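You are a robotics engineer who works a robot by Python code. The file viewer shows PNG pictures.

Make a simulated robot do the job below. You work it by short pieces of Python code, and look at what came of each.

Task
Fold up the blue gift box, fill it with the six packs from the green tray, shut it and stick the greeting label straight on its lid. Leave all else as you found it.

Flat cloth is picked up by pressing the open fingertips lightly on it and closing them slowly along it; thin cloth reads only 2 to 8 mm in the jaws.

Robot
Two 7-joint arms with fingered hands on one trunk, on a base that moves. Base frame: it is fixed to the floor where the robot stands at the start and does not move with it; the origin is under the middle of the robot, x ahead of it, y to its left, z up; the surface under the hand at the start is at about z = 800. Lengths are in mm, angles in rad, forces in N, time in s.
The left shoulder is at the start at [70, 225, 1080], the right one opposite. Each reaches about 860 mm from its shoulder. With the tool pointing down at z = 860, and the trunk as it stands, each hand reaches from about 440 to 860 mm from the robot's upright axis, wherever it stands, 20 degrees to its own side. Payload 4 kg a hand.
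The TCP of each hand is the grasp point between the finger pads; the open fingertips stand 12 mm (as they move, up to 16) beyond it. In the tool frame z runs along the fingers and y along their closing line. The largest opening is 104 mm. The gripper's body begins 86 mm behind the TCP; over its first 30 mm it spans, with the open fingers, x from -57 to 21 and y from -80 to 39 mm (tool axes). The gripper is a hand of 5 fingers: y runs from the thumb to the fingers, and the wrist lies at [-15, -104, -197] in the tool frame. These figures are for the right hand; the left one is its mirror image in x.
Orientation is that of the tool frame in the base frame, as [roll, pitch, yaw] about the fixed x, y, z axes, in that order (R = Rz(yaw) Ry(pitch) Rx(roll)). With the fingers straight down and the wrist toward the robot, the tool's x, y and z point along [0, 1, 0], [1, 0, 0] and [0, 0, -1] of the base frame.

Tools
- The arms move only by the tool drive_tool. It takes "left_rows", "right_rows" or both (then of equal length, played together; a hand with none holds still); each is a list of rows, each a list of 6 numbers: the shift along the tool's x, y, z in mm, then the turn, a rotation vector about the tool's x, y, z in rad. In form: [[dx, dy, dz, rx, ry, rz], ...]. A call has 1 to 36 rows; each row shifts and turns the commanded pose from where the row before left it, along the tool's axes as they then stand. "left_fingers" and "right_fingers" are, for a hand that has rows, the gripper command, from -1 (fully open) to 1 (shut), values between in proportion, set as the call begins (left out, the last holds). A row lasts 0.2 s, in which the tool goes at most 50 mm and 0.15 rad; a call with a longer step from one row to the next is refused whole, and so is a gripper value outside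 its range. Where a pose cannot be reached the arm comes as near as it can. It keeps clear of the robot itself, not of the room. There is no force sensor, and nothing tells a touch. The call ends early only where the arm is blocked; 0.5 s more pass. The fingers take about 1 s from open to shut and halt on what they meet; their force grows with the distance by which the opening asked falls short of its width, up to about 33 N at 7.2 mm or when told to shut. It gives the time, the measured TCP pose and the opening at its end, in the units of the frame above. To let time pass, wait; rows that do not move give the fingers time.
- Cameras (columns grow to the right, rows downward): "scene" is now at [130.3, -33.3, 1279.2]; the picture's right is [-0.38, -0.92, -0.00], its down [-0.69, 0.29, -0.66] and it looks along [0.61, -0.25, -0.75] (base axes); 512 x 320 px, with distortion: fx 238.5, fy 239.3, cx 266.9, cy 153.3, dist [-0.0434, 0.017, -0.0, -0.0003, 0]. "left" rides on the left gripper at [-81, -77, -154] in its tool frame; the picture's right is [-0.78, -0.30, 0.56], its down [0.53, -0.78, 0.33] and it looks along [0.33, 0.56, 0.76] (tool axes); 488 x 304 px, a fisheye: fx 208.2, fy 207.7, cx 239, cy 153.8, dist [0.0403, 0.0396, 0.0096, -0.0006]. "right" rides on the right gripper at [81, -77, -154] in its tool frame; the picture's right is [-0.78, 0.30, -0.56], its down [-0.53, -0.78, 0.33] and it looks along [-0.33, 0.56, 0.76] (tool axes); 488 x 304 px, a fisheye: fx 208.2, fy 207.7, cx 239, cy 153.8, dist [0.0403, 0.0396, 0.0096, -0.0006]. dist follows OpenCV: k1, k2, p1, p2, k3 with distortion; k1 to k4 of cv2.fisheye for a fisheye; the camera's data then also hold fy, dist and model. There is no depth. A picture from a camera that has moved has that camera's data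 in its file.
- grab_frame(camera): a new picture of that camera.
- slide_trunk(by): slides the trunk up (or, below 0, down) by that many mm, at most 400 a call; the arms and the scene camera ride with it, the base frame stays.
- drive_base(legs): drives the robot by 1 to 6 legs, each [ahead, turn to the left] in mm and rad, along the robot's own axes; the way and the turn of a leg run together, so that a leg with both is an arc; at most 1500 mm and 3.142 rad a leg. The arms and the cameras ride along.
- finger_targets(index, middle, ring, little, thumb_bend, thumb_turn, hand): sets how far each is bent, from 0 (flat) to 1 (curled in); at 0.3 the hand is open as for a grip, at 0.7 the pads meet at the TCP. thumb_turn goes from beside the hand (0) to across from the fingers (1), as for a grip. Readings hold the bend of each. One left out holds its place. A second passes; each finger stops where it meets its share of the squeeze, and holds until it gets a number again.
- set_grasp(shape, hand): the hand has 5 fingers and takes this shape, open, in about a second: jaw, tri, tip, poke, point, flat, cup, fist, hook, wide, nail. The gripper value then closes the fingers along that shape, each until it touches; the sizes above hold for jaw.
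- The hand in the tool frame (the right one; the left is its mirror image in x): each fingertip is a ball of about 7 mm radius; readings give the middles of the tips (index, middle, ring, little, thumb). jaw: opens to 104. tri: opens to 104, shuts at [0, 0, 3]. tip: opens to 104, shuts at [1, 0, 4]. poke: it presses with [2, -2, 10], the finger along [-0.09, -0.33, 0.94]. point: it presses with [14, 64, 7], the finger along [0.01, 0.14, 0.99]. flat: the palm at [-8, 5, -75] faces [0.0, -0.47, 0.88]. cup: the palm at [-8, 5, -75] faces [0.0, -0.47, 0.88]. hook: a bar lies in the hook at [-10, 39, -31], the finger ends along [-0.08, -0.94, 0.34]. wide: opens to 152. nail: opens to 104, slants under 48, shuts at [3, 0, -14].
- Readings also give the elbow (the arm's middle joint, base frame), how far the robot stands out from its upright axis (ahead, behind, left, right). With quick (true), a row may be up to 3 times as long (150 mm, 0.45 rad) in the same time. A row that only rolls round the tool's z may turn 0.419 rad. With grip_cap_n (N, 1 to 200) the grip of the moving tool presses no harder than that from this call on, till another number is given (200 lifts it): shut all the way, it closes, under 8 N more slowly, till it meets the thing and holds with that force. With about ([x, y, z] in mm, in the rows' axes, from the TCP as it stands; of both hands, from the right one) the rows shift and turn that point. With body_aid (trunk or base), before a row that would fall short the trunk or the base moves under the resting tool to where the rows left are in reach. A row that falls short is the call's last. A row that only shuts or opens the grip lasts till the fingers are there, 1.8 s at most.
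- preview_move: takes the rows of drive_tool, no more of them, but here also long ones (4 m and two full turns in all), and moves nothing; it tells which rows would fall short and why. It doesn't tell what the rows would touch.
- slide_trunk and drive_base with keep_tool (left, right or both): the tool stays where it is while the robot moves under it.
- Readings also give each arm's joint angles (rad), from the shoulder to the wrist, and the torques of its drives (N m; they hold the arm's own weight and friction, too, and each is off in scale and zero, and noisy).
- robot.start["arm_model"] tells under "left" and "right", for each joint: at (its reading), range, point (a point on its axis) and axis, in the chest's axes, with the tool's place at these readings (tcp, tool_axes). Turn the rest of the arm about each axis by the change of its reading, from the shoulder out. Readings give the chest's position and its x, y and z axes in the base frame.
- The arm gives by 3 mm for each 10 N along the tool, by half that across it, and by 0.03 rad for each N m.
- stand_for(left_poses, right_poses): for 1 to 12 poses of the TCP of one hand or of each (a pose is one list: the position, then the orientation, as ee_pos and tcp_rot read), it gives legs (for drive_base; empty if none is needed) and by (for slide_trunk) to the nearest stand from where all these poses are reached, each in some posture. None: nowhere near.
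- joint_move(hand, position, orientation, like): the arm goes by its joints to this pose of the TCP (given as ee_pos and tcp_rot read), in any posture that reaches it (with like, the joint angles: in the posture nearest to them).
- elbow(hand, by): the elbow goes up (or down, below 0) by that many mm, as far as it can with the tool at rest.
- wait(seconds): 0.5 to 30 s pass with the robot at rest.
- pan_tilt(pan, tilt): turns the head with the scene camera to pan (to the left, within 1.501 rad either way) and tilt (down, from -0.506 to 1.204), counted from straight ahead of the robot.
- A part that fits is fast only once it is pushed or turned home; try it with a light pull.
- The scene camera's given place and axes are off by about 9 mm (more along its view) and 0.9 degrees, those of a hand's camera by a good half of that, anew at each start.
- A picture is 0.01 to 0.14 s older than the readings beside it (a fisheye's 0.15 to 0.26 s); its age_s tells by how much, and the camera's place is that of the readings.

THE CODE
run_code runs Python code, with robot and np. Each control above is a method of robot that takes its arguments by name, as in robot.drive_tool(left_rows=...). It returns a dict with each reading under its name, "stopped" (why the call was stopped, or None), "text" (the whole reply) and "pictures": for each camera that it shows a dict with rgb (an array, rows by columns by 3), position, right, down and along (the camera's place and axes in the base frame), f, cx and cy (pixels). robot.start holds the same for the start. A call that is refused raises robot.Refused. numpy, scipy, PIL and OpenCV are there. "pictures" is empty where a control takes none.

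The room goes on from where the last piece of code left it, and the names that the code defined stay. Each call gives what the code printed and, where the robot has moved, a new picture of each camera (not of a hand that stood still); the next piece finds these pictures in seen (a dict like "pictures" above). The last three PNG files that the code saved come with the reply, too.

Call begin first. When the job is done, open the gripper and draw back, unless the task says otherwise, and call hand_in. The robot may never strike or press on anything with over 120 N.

Request:
begin()

```text
The code runs in /workdir/runs/start0.
t: 0.0
left_ee_pos: [609.2, 54.1, 1069.3]
left_tcp_rot: [3.141, 0.0, 1.57]
left_opening: 103.6
left_shape: jaw
left_bend: [0.3, 0.3, 0.3, 0.3, 0.3, 0.97]
left_fingertips: [[-6.5, 57.2, 2.6], [11.4, 58.8, 4.6], [28.0, 60.6, -0.1], [43.3, 57.0, -19.0], [0.1, -58.6, 1.6]]
left_joint angles: [1.405, 0.12, -0.67, 1.489, 0.581, -2.011, 0.731]
left_joint torques: [17.7, -0.51, 3.22, 3.61, -0.6, 0.59, 0.3]
left_elbow: [399.1, 250.0, 1042.3]
right_ee_pos: [403.4, -432.7, 1061.1]
right_tcp_rot: [3.141, 0.0, 1.569]
right_opening: 103.3
right_shape: jaw
right_bend: [0.3, 0.3, 0.3, 0.3, 0.3, 0.97]
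right_fingertips: [[6.4, 58.1, 2.9], [-11.4, 59.1, 4.3], [-28.1, 59.6, 0.1], [-43.3, 56.8, -18.2], [0.0, -58.8, 1.8]]
right_joint angles: [0.634, 2.026, -0.298, 2.053, 1.868, -1.105, 0.346]
right_joint torques: [4.53, 9.52, 8.01, -2.69, -0.27, 0.71, 0.11]
right_elbow: [3.7, -523.7, 1200.6]
trunk travel left (down, up): [-575.0, 365.0]
robot x, y, heading: [-0.6, 0.9, -0.003]
stands out: [684.0, 270.0, 324.0, 599.0]
chest position: [-0.3, -0.7, 1078.6]
chest axes: [[1.0, 0.0, -0.0002], [0.0, 1.0, 0.0002], [0.0002, -0.0002, 1.0]]
head pan, tilt: [-0.391, 0.85]
at 0 s; pictures: scene, right, left
```

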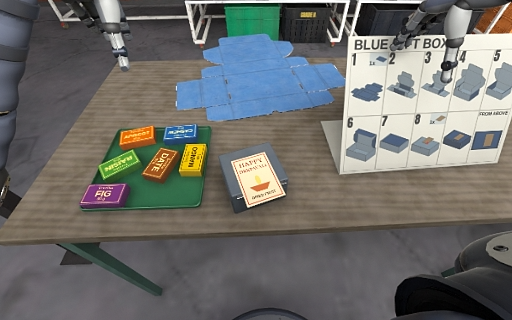

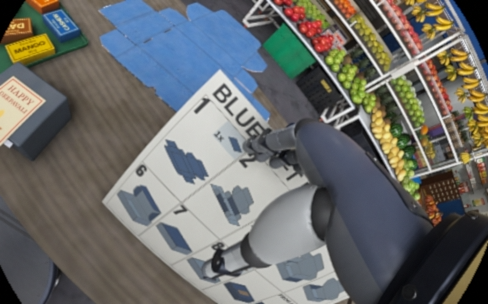

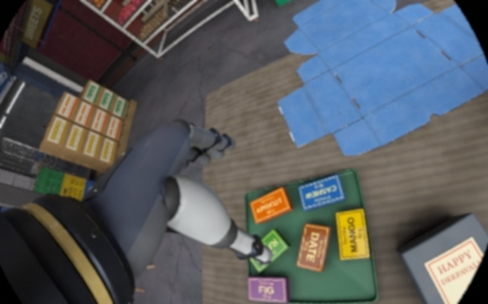

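```python
import cv2, json
from PIL import Image
print(robot.start.keys())
print(robot.start['arm_model'])
P=robot.start['pictures']
for k,v in P.items():
    print(k,{a:b for a,b in v.items() if a!='rgb'})
def up(img,name,box=None,s=3):
    im=img if box is None else img[box[1]:box[3],box[0]:box[2]]
    im=cv2.resize(im,None,fx=s,fy=s,interpolation=cv2.INTER_CUBIC)
    Image.fromarray(im).save(name)
up(P['scene']['rgb'],'a.png',(320,20,512,190),6)
up(P['scene']['rgb'],'b.png',(160,20,360,140),6)
```

```text
dict_keys(['stopped', 'text', 't', 'left_ee_pos', 'left_tcp_rot', 'left_opening', 'left_shape', 'left_bend', 'left_fingertips', 'left_joint angles', 'left_joint torques', 'left_elbow', 'right_ee_pos', 'right_tcp_rot', 'right_opening', 'right_shape', 'right_bend', 'right_fingertips', 'right_joint angles', 'right_joint torques', 'right_elbow', 'trunk travel left (down, up)', 'robot x, y, heading', 'stands out', 'chest position', 'chest axes', 'head pan, tilt', 'pictures', 'arm_model'])
{'left': {'at': [1.40569, 0.12078, -0.67021, 1.48894, 0.58032, -2.0101, 0.73164], 'range': [[-1.15192, 2.96706], [-0.40143, 2.56563], [-2.56563, 2.56563], [0.03491, 2.51327], [-2.86234, 2.86234], [-2.00713, 2.00713], [-3.00197, 3.00197]], 'point': [[69.8, 155.2, 0.1], [69.8, 225.2, 0.0], [166.8, 237.1, -16.1], [397.0, 252.6, -38.5], [444.2, 196.0, 30.9], [503.6, 68.6, 187.9], [536.7, 68.6, 144.0]], 'axis': [[0.0, -1.0, 0.0002], [0.1642, 0.0002, 0.9864], [-0.9792, -0.1204, 0.163], [-0.0089, -0.7781, -0.628], [-0.2819, 0.6046, -0.745], [-0.5335, -0.7441, -0.402], [-0.6019, 0.0001, 0.7986]], 'slides': [False, False, False, False, False, False, False], 'tcp': [608.1, 53.5, -9.3], 'tool_axes': [[-0.0001, 1.0, -0.0002], [1.0, 0.0001, 0.0001], [0.0001, -0.0002, -1.0]]}, 'right': {'at': [0.63268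, 2.02563, -0.29897, 2.05286, 1.86698, -1.10497, 0.34488], 'range': [[-1.15192, 2.96706], [-0.40143, 2.56563], [-2.56563, 2.56563], [0.03491, 2.51327], [-2.86234, 2.86234], [-2.00713, 2.00713], [-3.00197, 3.00197]], 'point': [[69.8, -154.8, 0.1], [69.8, -224.8, 0.1], [44.1, -313.8, 35.2], [2.6, -523.8, 124.1], [100.1, -511.0, 148.3], [298.6, -447.4, 179.4], [331.7, -447.4, 135.4]], 'axis': [[0.0, -1.0, 0.0002], [-0.8063, -0.0001, -0.5915], [-0.2598, -0.8983, 0.3544], [-0.2702, 0.42, 0.8664], [0.9419, 0.3018, 0.1475], [0.2697, -0.9412, 0.2034], [0.602, -0.0001, -0.7985]], 'slides': [False, False, False, False, False, False, False], 'tcp': [403.1, -432.4, -17.9], 'tool_axes': [[0.0003, 1.0, 0.0001], [1.0, -0.0003, 0.0002], [0.0002, 0.0001, -1.0]]}}
scene {'position': array([ 130.3,  -33.3, 1279.2]), 'right': array([-3.814e-01, -9.244e-01, -1.000e-04]), 'down': array([-0.6941,  0.2864, -0.6604]), 'along': array([ 0.6105, -0.2518, -0.7509]), 'f': 238.5, 'cx': 266.9, 'cy': 153.3, 'fy': 239.3, 'dist': array([-0.0434,  0.017 , -0.    , -0.0003,  0.    ]), 'model': 'radial', 'age_s': 0.047}
right {'position': array([ 325.6, -352.2, 1216.1]), 'right': array([ 0.2951, -0.777 ,  0.5561]), 'down': array([-0.7773, -0.5337, -0.3331]), 'along': array([ 0.5556, -0.3339, -0.7615]), 'f': 208.2, 'cx': 239.0, 'cy': 153.8, 'fy': 207.7, 'dist': array([ 0.0403,  0.0396,  0.0096, -0.0006]), 'model': 'fisheye', 'age_s': 0.174}
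left {'position': array([ 532.3,  -28.6, 1224.6]), 'right': array([-0.2956, -0.776 , -0.5572]), 'down': array([-0.7764,  0.535 , -0.333 ]), 'along': array([ 0.5566,  0.3342, -0.7606]), 'f': 208.2, 'cx': 239.0, 'cy': 153.8, 'fy': 207.7, 'dist': array([ 0.0403,  0.0396,  0.0096, -0.0006]), 'model': 'fisheye', 'age_s': 0.177}
at 0 s; pictures: a.png, b.png
```

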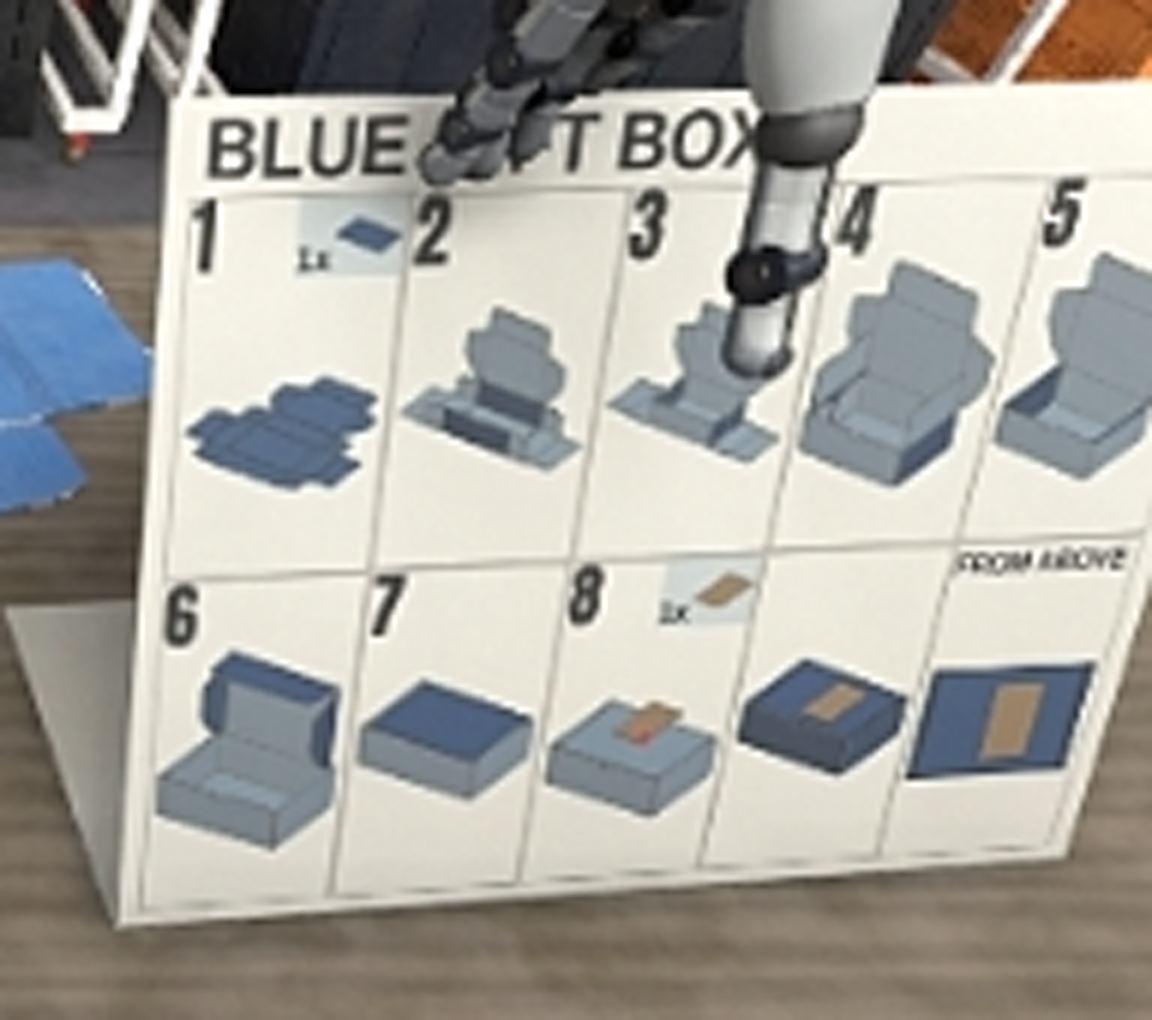

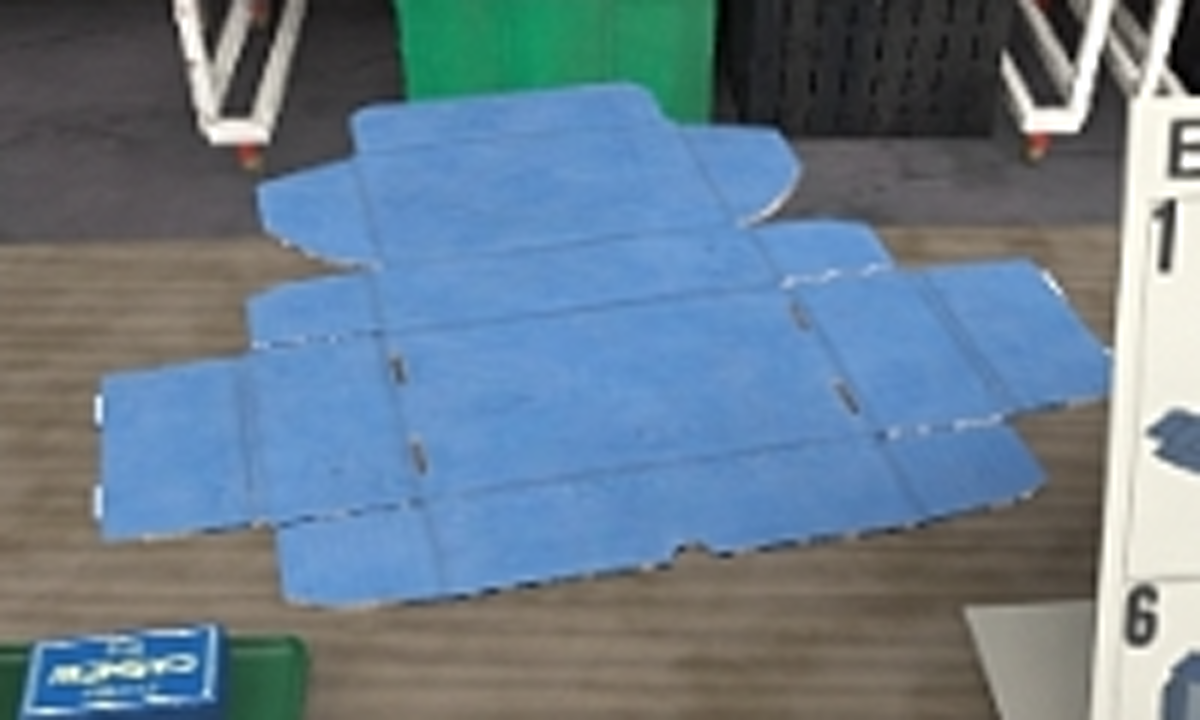

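```python
from scipy.spatial.transform import Rotation as Rot, Slerp
import time
def camR(c): 
    R=np.array([c['right'],c['down'],c['along']],float).T
    u,s,vt=np.linalg.svd(R); return u@vt
def proj(c,X):
    X=np.asarray(X,float); sh=X.shape[:-1]
    p=(X.reshape(-1,3)-c['position'])@camR(c)
    d=c['dist']
    if c['model']=='fisheye':
        r=np.hypot(p[:,0],p[:,1]); th=np.arctan2(r,p[:,2])
        td=th*(1+d[0]*th**2+d[1]*th**4+d[2]*th**6+d[3]*th**8)
        s=td/np.maximum(r,1e-9); x=p[:,0]*s; y=p[:,1]*s
        bad=th>1.45
    else:
        z=np.maximum(p[:,2],1e-6)
        a=p[:,0]/z;b=p[:,1]/z;r2=a*a+b*b
        k=1+d[0]*r2+d[1]*r2*r2+d[4]*r2**3
        x=a*k+2*d[2]*a*b+d[3]*(r2+2*a*a); y=b*k+d[2]*(r2+2*b*b)+2*d[3]*a*b
        bad=(p[:,2]<1)|(r2>4)
    uv=np.stack([x*c['f']+c['cx'],y*c['fy']+c['cy']],-1); uv[bad]=-1e4
    return uv.reshape(sh+(2,))
def ray(c,uv):
    uv=np.asarray(uv,float).reshape(-1,1,2)
    K=np.array([[c['f'],0,c['cx']],[0,c['fy'],c['cy']],[0,0,1.]])
    if c['model']=='fisheye': n=cv2.fisheye.undistortPoints(uv,K,np.array(c['dist'],float)).reshape(-1,2)
    else: n=cv2.undistortPoints(uv,K,np.array(c['dist'],float)).reshape(-1,2)
    v=np.c_[n,np.ones(len(n))]@camR(c).T
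    return v/np.linalg.norm(v,axis=1,keepdims=True)
def onz(c,uv,z=800):
    v=ray(c,uv); t=(z-c['position'][2])/v[:,2]
    return c['position']+v*t[:,None]
def tri(obs):
    A=np.zeros((3,3));b=np.zeros(3);L=[]
    for c,uv in obs:
        v=ray(c,uv)[0];M=np.eye(3)-np.outer(v,v);A+=M;b+=M@c['position'];L.append((M,c['position']))
    X=np.linalg.solve(A,b)
    return X,[round(float(np.linalg.norm(M@(X-p))),1) for M,p in L]
def top(c,name,xr=(300,900),yr=(-450,300),z=800,s=1.6,grid=50):
    # picture: up = +x, left = +y
    xs=np.arange(xr[1],xr[0],-1/s); ys=np.arange(yr[1],yr[0],-1/s)
    X,Y=np.meshgrid(xs,ys,indexing='ij')
    uv=proj(c,np.stack([X,Y,np.full_like(X,z)],-1)).astype(np.float32)
    im=cv2.remap(c['rgb'],uv[...,0],uv[...,1],cv2.INTER_CUBIC)
    if grid:
        ov=im.copy()
        for x in range(int(np.ceil(xr[0]/grid)*grid),xr[1],grid):
            r=int(round((xr[1]-x)*s)); cv2.line(ov,(0,r),(im.shape[1],r),(255,255,0),1); cv2.putText(im,str(x),(2,r-2),0,0.4,(255,255,255),1);cv2.putText(ov,str(x),(2,r-2),0,0.4,(255,255,255),1)
        for y in range(int(np.ceil(yr[0]/grid)*grid),yr[1],grid):
            r=int(round((yr[1]-y)*s)); cv2.line(ov,(r,0),(r,im.shape[0]),(255,255,0),1); cv2.putText(im,str(y),(r+2,12),0,0.4,(255,255,255),1);cv2.putText(ov,str(y),(r+2,12),0,0.4,(255,255,255),1)
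        im=cv2.addWeighted(im,0.75,ov,0.25,0)
    if name: Image.fromarray(im).save(name)
    return im
top(P['scene'],'a.png',(250,1000),(-550,300),s=1.4)
top(P['left'],'b.png',(250,1000),(-550,300),s=1.4)
top(P['right'],'c.png',(250,1000),(-550,300),s=1.4)
```

```text
at 0 s; pictures: a.png, b.png, c.png
```

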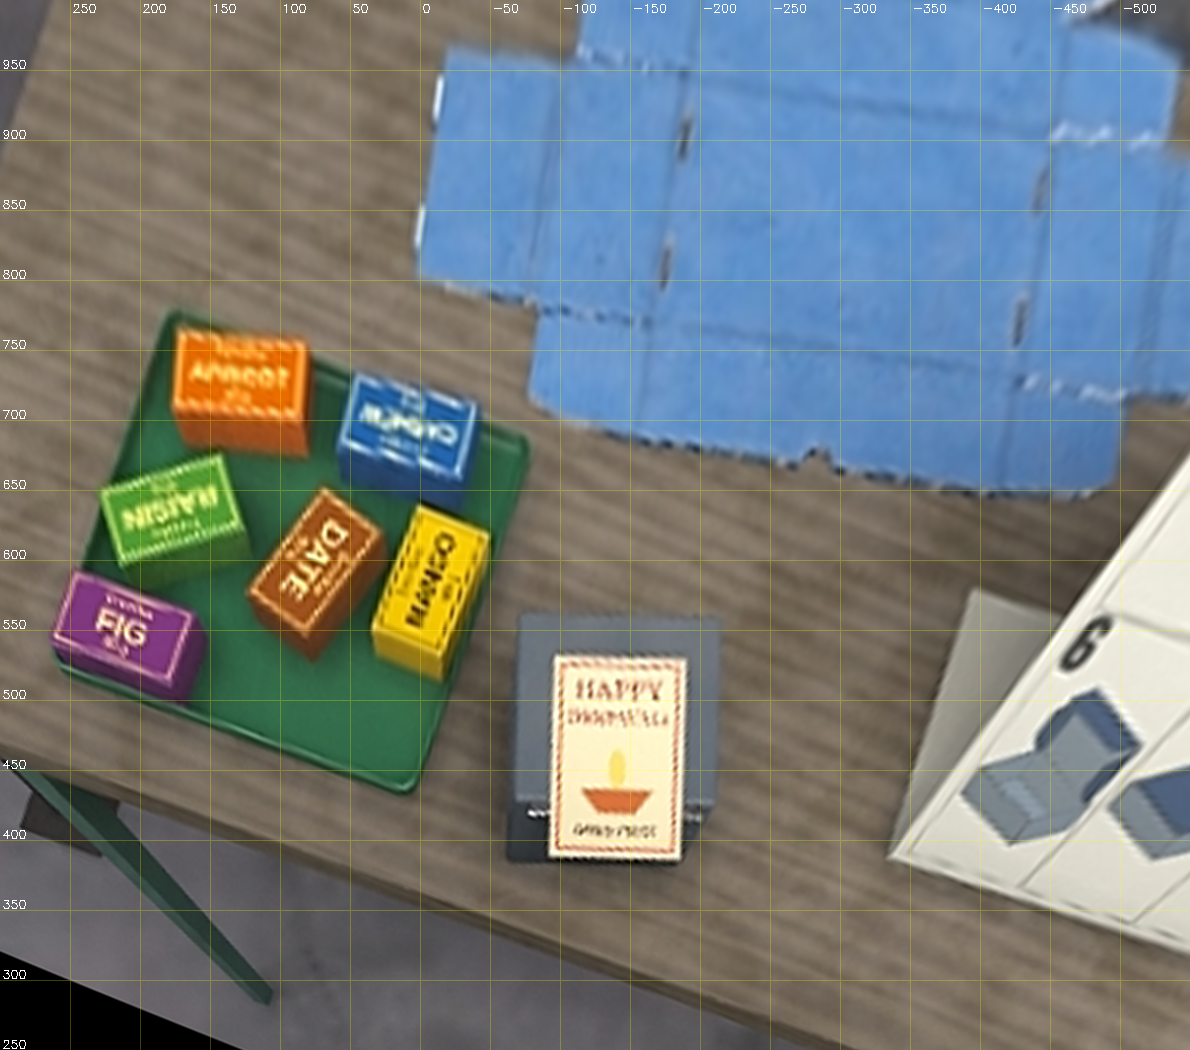

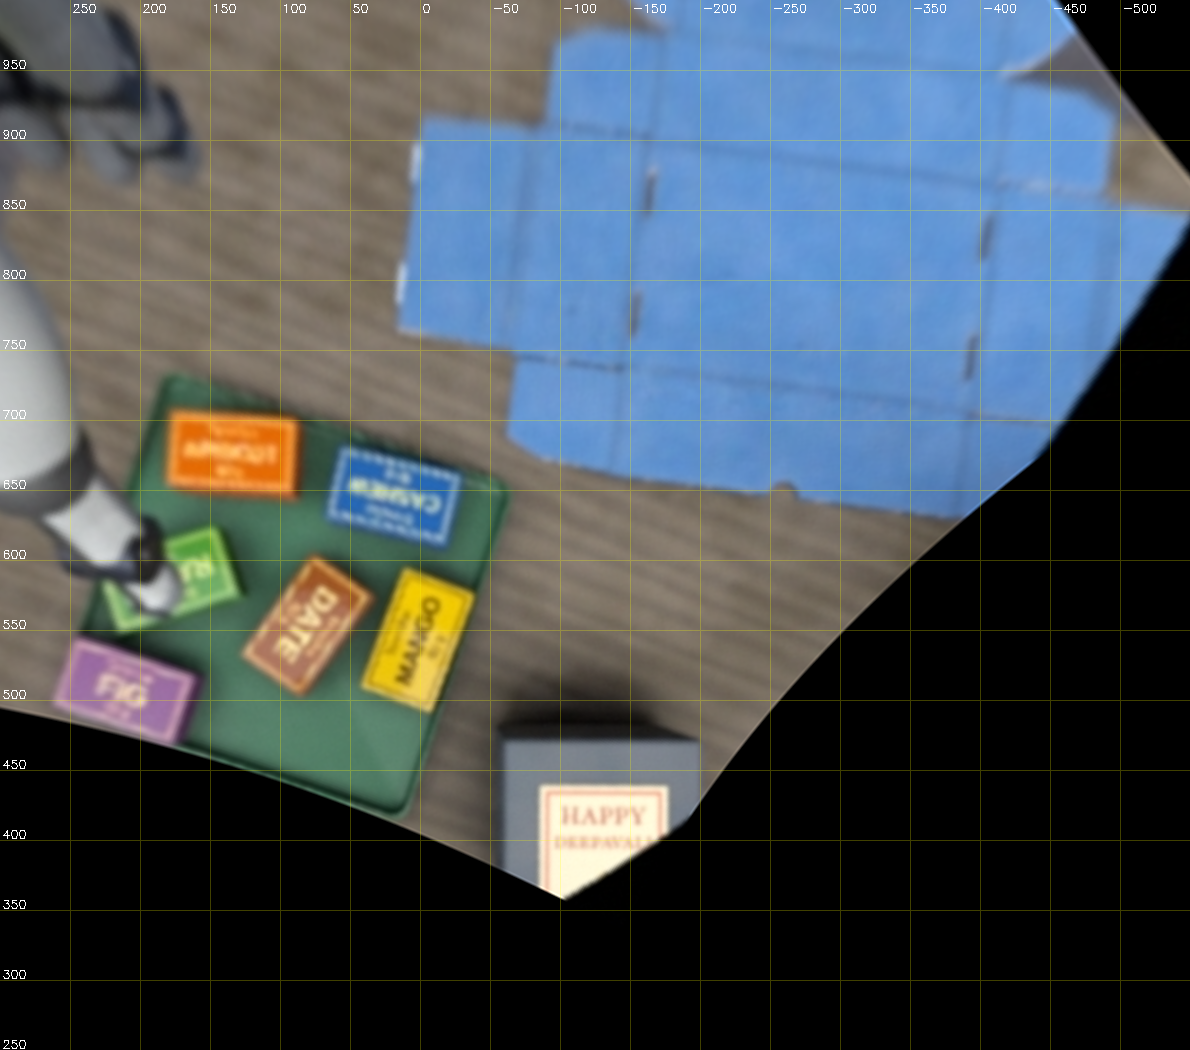

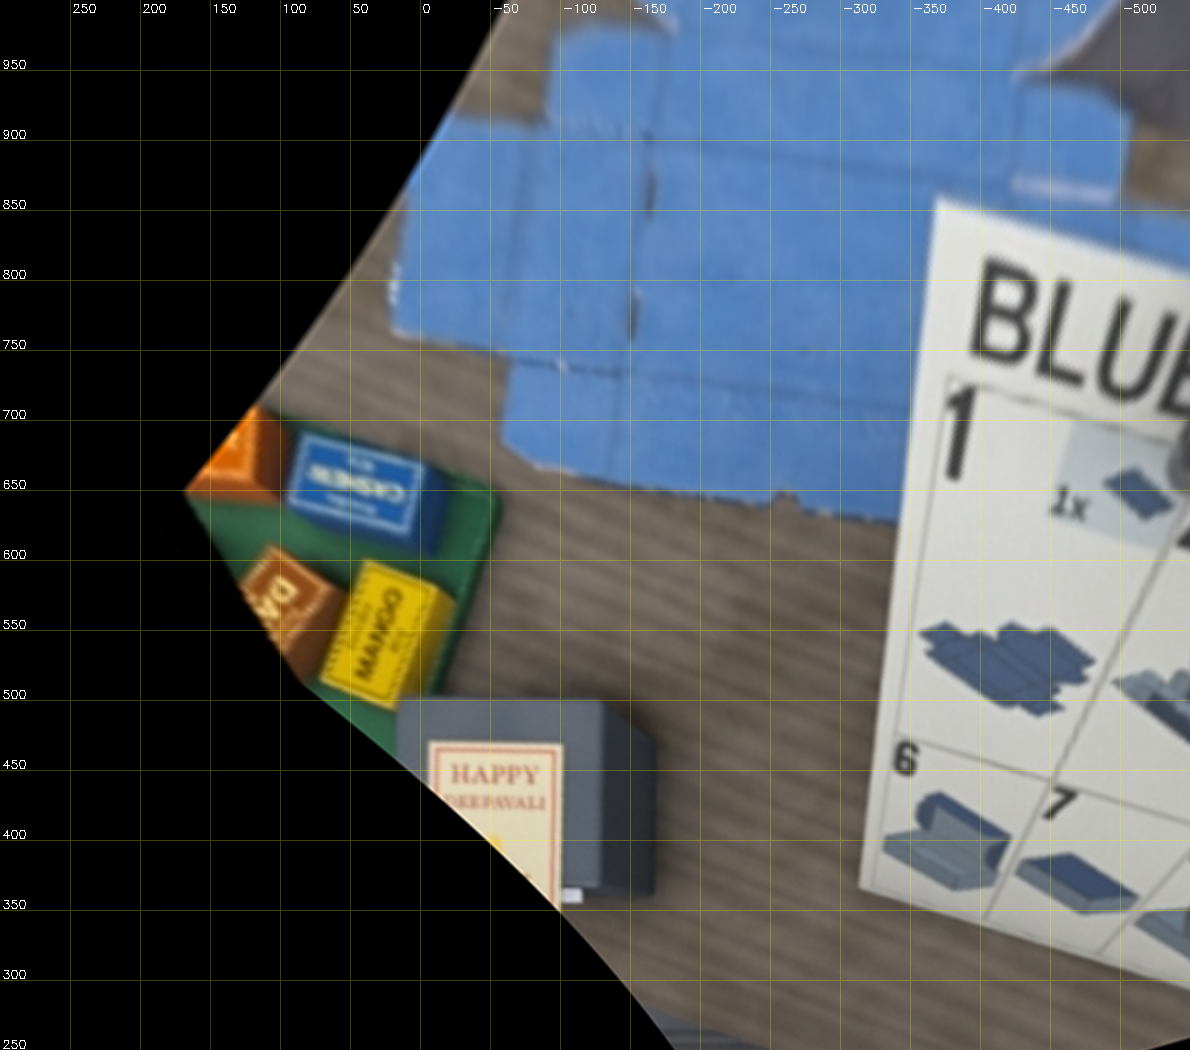

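```python
S={}
for i,(p,t) in enumerate([(-0.9,0.75),(0.4,0.75),(-0.35,0.45)]):
    r=robot.pan_tilt(pan=p,tilt=t)
    c=robot.grab_frame(camera='scene')['pictures']['scene']; S[i]=c
    up(c['rgb'],'abc'[i]+'.png',None,2.5)
print(r['text'])
```

```text
t: 4.7
left_ee_pos: [609.2, 54.0, 1069.3]
left_tcp_rot: [3.141, 0.0, 1.57]
left_opening: 103.6
left_shape: jaw
left_bend: [0.3, 0.3, 0.3, 0.3, 0.3, 0.97]
left_fingertips: [[-6.5, 57.2, 2.6], [11.4, 58.8, 4.6], [28.0, 60.6, -0.1], [43.3, 57.0, -19.0], [0.1, -58.6, 1.6]]
left_joint angles: [1.405, 0.12, -0.67, 1.489, 0.581, -2.011, 0.731]
left_joint torques: [18.22, -0.44, 3.77, 3.42, -0.47, 0.52, 0.14]
left_elbow: [399.1, 250.0, 1042.3]
right_ee_pos: [403.4, -432.7, 1061.1]
right_tcp_rot: [3.141, 0.0, 1.569]
right_opening: 103.3
right_shape: jaw
right_bend: [0.3, 0.3, 0.3, 0.3, 0.3, 0.97]
right_fingertips: [[6.4, 58.1, 2.9], [-11.4, 59.1, 4.3], [-28.1, 59.6, 0.1], [-43.3, 56.8, -18.2], [0.0, -58.8, 1.8]]
right_joint angles: [0.634, 2.026, -0.298, 2.053, 1.868, -1.105, 0.346]
right_joint torques: [4.3, 9.45, 7.68, -2.51, -0.29, 0.71, 0.11]
right_elbow: [3.7, -523.7, 1200.6]
trunk travel left (down, up): [-575.0, 365.0]
robot x, y, heading: [-0.6, 0.9, -0.003]
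stands out: [684.0, 270.0, 324.0, 599.0]
chest position: [-0.4, -0.7, 1078.6]
chest axes: [[1.0, 0.0, -0.0001], [0.0, 1.0, 0.0002], [0.0001, -0.0002, 1.0]]
head pan, tilt: [-0.353, 0.449]
at 5 s; pictures: scene, a.png, b.png, c.png
```

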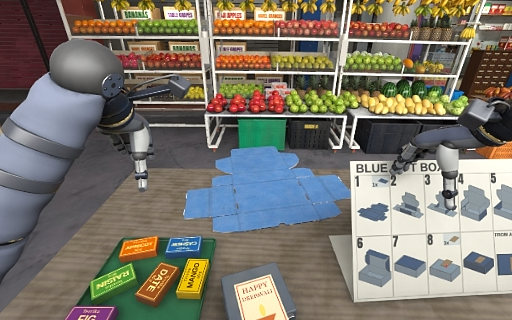

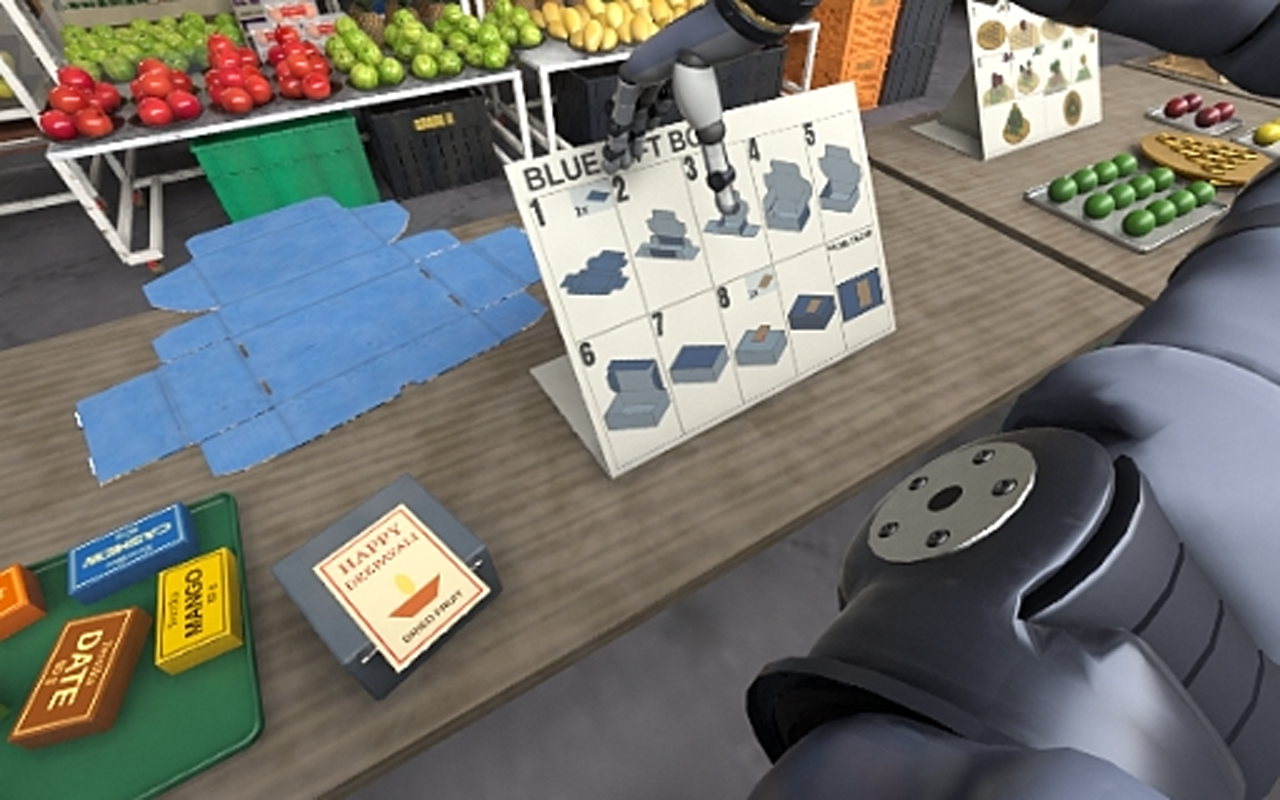

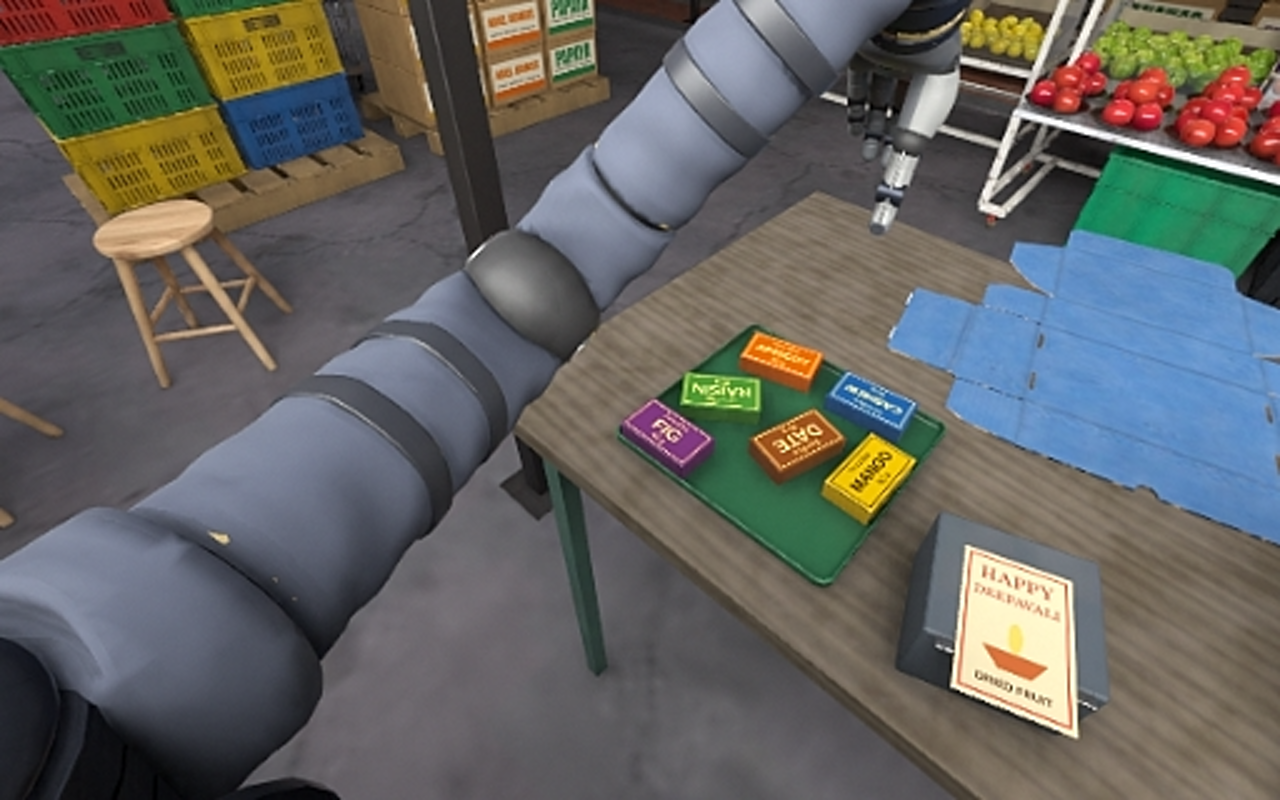

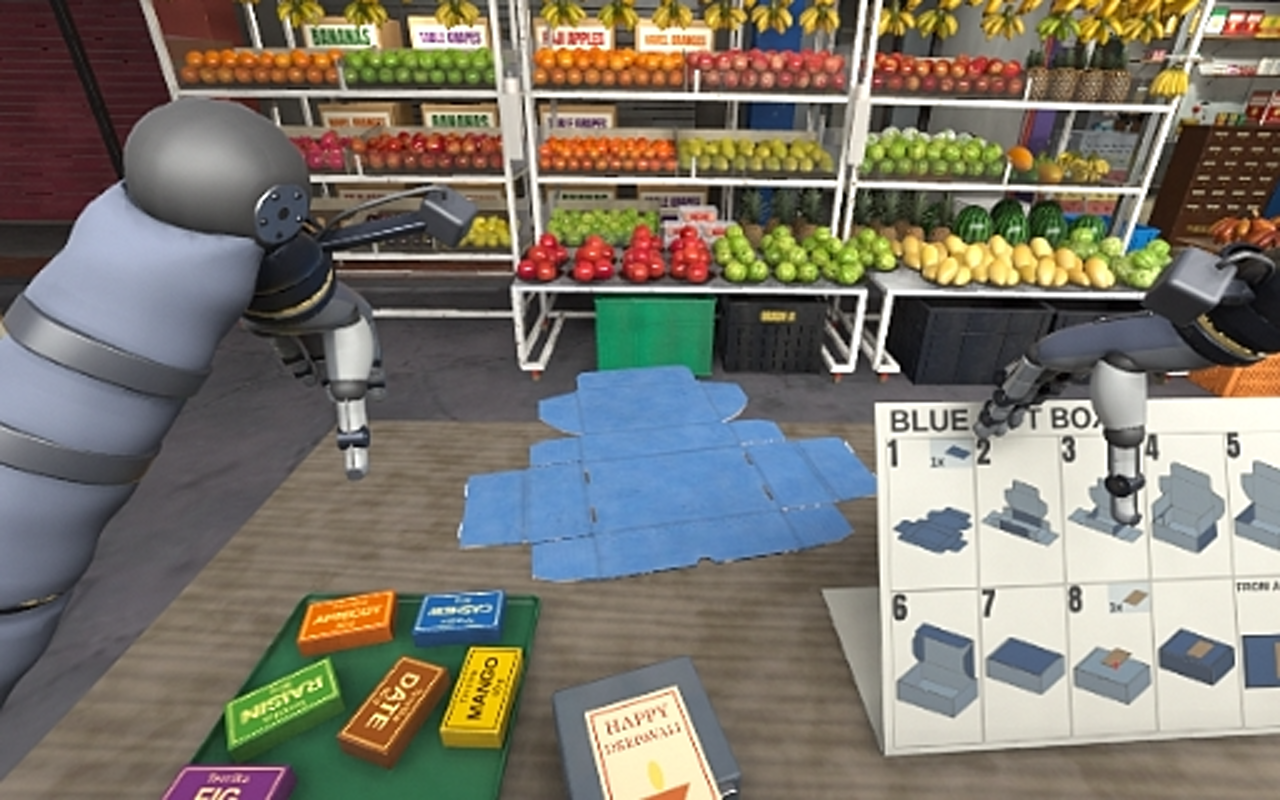

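```python
np.set_printoptions(precision=1,suppress=True,linewidth=150)
ST={'r':r}
def upd(r):
    ST['r']=r
    if r.get('stopped'): print('STOPPED:',r['stopped'])
    return r
def pose(h):
    r=ST['r']; return np.array(r[h+'_ee_pos'],float),Rot.from_euler('xyz',r[h+'_tcp_rot']).as_matrix()
CMD={h:pose(h) for h in('left','right')}
def sync(h=None):
    for k in ([h] if h else ['left','right']): CMD[k]=pose(k)
def tips(h):
    p,R=pose(h); return p+np.array(ST['r'][h+'_fingertips'])@R.T
def Rx(a): return Rot.from_euler('x',a,degrees=True).as_matrix()
def Ry(a): return Rot.from_euler('y',a,degrees=True).as_matrix()
def Rz(a): return Rot.from_euler('z',a,degrees=True).as_matrix()
D0=np.array([[0,1,0],[1,0,0],[0,0,-1.]]).T
def rpy(R): return [float(x) for x in Rot.from_matrix(R).as_euler('xyz')]
def interp(p0,R0,p1,R1,n):
    rv=Rot.from_matrix(R0.T@R1).as_rotvec()
    return [(p0+(p1-p0)*k/n,R0@Rot.from_rotvec(rv*k/n).as_matrix()) for k in range(1,n+1)]
def nsteps(p0,R0,p1,R1,v,w):
    return max(1,int(np.ceil(max(np.linalg.norm(p1-p0)/v,np.linalg.norm(Rot.from_matrix(R0.T@R1).as_rotvec())/w)-1e-6)))
def torows(p,R,path):
    rows=[]
    for q,Q in path:
        rows.append([float(x) for x in np.r_[R.T@(q-p),Rot.from_matrix(R.T@Q).as_rotvec()]]); p,R=q,Q
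    return rows
def play(paths,fingers={},**kw):
    n=len(next(iter(paths.values())))
    for i in range(0,n,36):
        a=dict(kw)
        for h,pa in paths.items():
            a[h+'_rows']=torows(*CMD[h],pa[i:i+36])
            if h in fingers and i==0: a[h+'_fingers']=fingers[h]
        r=upd(robot.drive_tool(**a))
        if r.get('stopped'):
            print(r['text'][:300]); 
            for h in paths: sync(h)
            return False
        for h,pa in paths.items(): CMD[h]=pa[i:i+36][-1]
    return True
def go(L=None,R=None,v=40,w=0.13,f={},**kw):
    # L,R: list of waypoints (pos,Rot or None)
    W={h:x for h,x in(('left',L),('right',R)) if x is not None}
    W={h:(x if isinstance(x,list) else [x]) for h,x in W.items()}
    m=max(len(x) for x in W.values()); cur={h:CMD[h] for h in W}; paths={h:[] for h in W}
    for k in range(m):
        tg={}
        for h,x in W.items():
            q,Q=x[min(k,len(x)-1)]
            tg[h]=(cur[h][0] if q is None else np.array(q,float),cur[h][1] if Q is None else Q)
        n=max(nsteps(*cur[h],*tg[h],v,w) for h in W)
        for h in W: paths[h]+=interp(*cur[h],*tg[h],n); cur[h]=tg[h]
    ok=play(paths,f,**kw)
    for h in W:
        p,Q=pose(h); print(h,'at',p,'err',p-cur[h][0],'rot err %.3f'%np.linalg.norm(Rot.from_matrix(Q.T@cur[h][1]).as_rotvec()),'open',ST['r'][h+'_opening'])
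    return ok
def grab(n): return robot.grab_frame(camera=n)['pictures'][n]
# card corners
print(tri([(P['scene'],(349,36.5)),(P['right'],(221,70))]))
print(tri([(P['scene'],(340,174.5)),(P['right'],(103,203))]))
print(onz(S[0],[(894/2.5,330/2.5),(615/2.5,477/2.5),(531/2.5,371/2.5)]))
print(onz(S[1],[(513/2.5,425/2.5),(818/2.5,192/2.5),(1000/2.5,795/2.5)]))
```

```text
(array([ 500. , -358.7, 1084.3]), [3.6, 3.6])
(array([ 365.5, -317.9,  830.9]), [4.0, 4.0])
[[ 259.4 -751.1  800. ]
 [ 386.7 -338.1  800. ]
 [ 576.8 -394.9  800. ]]
[[ 486.7  371.1  800. ]
 [1198.5  182.4  800. ]
 [ 319.1 -139.8  800. ]]
at 5 s; pictures: none, as the robot has not moved
```

```python
def rec(n):
    r=robot.grab_frame(camera=n); c=dict(r['pictures'][n]); c['name']=n; return c
VIEWS=[]
for k in P: c=dict(P[k]);c['name']=k;VIEWS.append(c)
for k in S: c=dict(S[k]);c['name']='scene';VIEWS.append(c)
r=upd(robot.slide_trunk(by=120)); sync(); print(CMD['left'][0],CMD['right'][0])
go(R=((330,-480,1170),D0))
r=upd(robot.pan_tilt(pan=-0.95,tilt=0.8))
c=rec('scene');VIEWS.append(c); up(c['rgb'],'a.png',(130,60,400,260),5)
c=rec('right');VIEWS.append(c); up(c['rgb'],'b.png',None,2.5)
```

```text
[ 608.1   52.4 1189.8] [ 404.5 -433.1 1180.3]
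right at [ 329.  -480.8 1171.4] err [-1.  -0.8  1.4] rot err 0.005 open 103.5
at 9 s; pictures: scene, right, left, a.png, b.png
```

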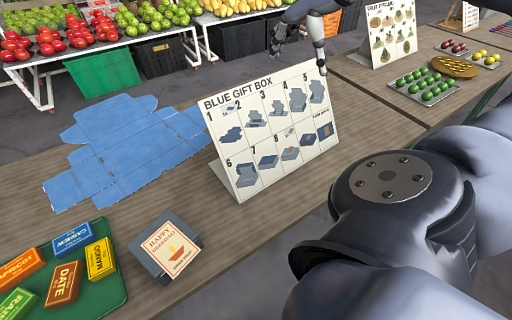

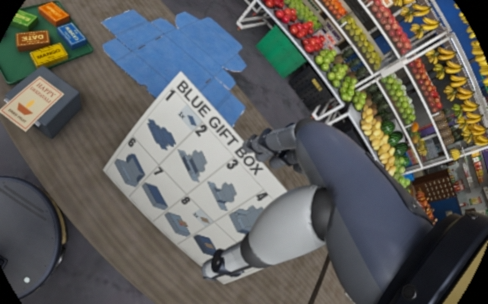

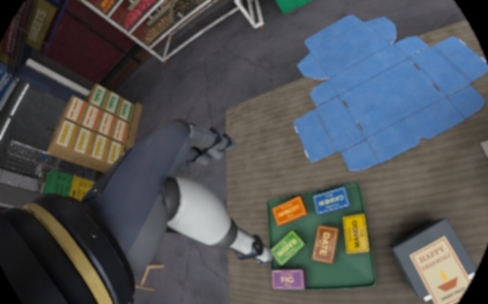

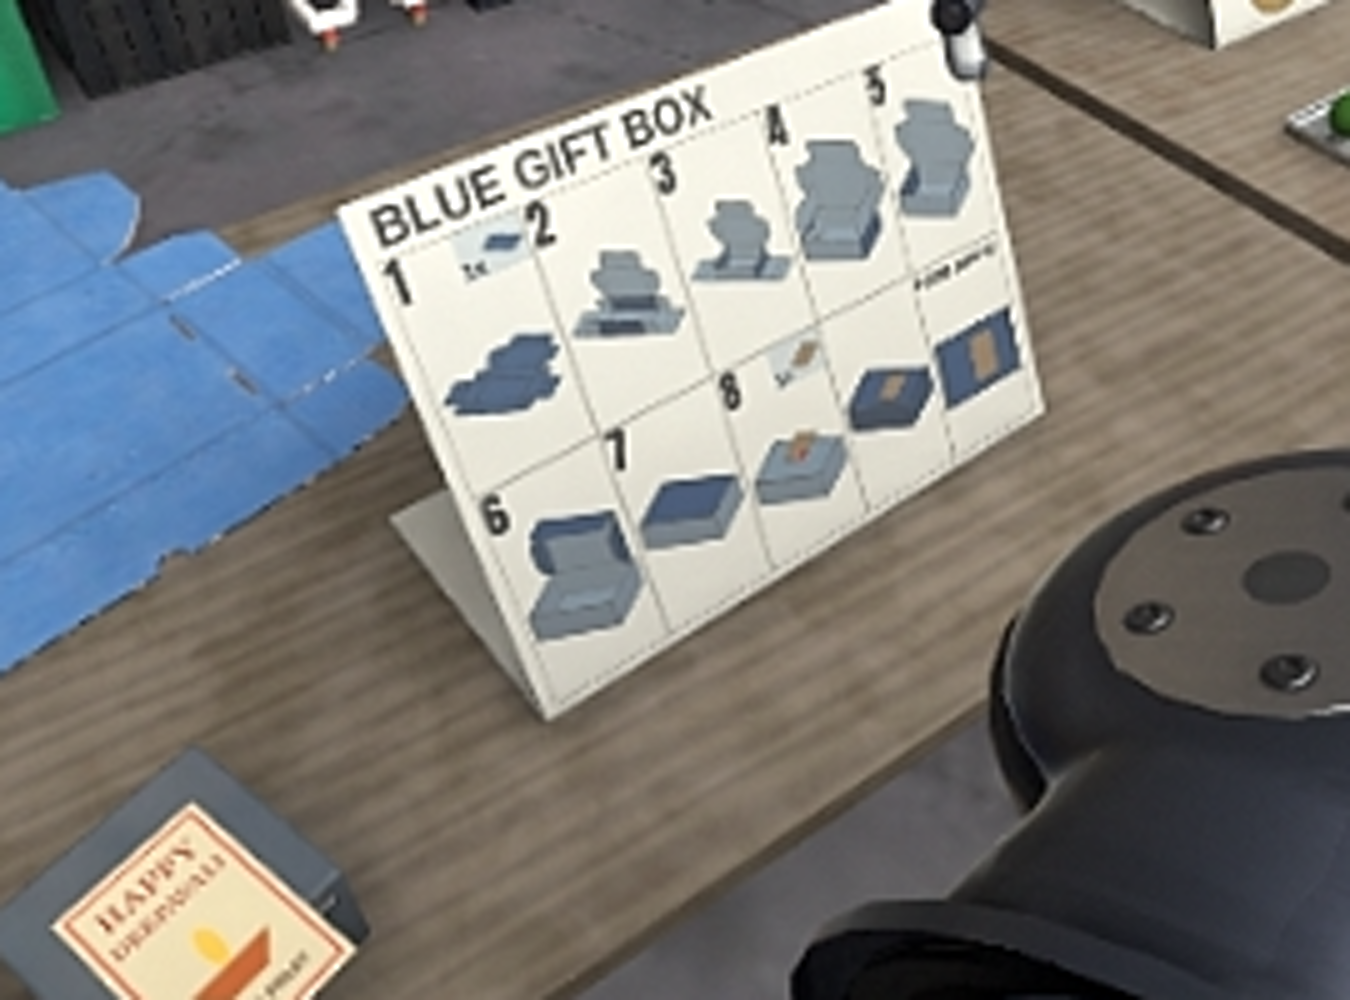

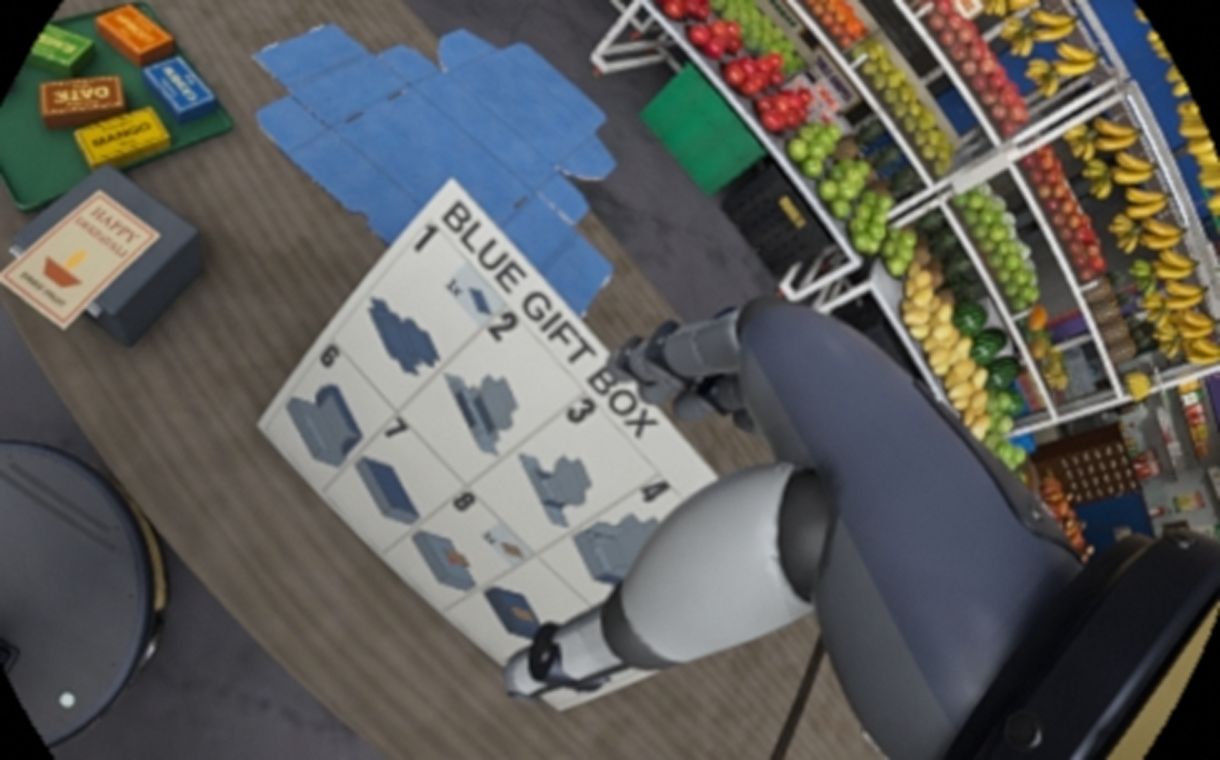

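```python
poses=[((650,0,1050),Rz(-30)@D0),((720,-100,1000),Rz(-50)@D0),((700,-120,950),Rz(-40)@Ry(-25)@D0),((600,150,1000),Rz(-20)@Ry(15)@D0),((560,250,1000),Rz(20)@D0),((520,200,1020),Rz(-70)@D0)]
ims=[]
for p,R in poses:
    ok=go(L=(p,R))
    c=rec('left');VIEWS.append(c);ims.append(c['rgb'])
    if not ok: break
while len(ims)<6: ims.append(ims[0]*0)
up(np.vstack([np.hstack(ims[:2]),np.hstack(ims[2:4]),np.hstack(ims[4:6])]),'a.png',None,1.5)
```

```text
left at [ 647.6    2.9 1051. ] err [-2.4  2.9  1. ] rot err 0.003 open 103.6
left at [720.6 -97.4 999.9] err [ 0.6  2.6 -0.1] rot err 0.005 open 103.6
left at [ 701.4 -119.5  950. ] err [1.4 0.5 0. ] rot err 0.004 open 103.6
left at [600.6 150.7 998.8] err [ 0.6  0.7 -1.2] rot err 0.005 open 103.6
left at [560.9 249.8 999.8] err [ 0.9 -0.2 -0.2] rot err 0.006 open 103.6
left at [ 520.5  201.  1020. ] err [0.5 1.  0. ] rot err 0.006 open 103.6
at 21 s; pictures: scene, left, a.png
```

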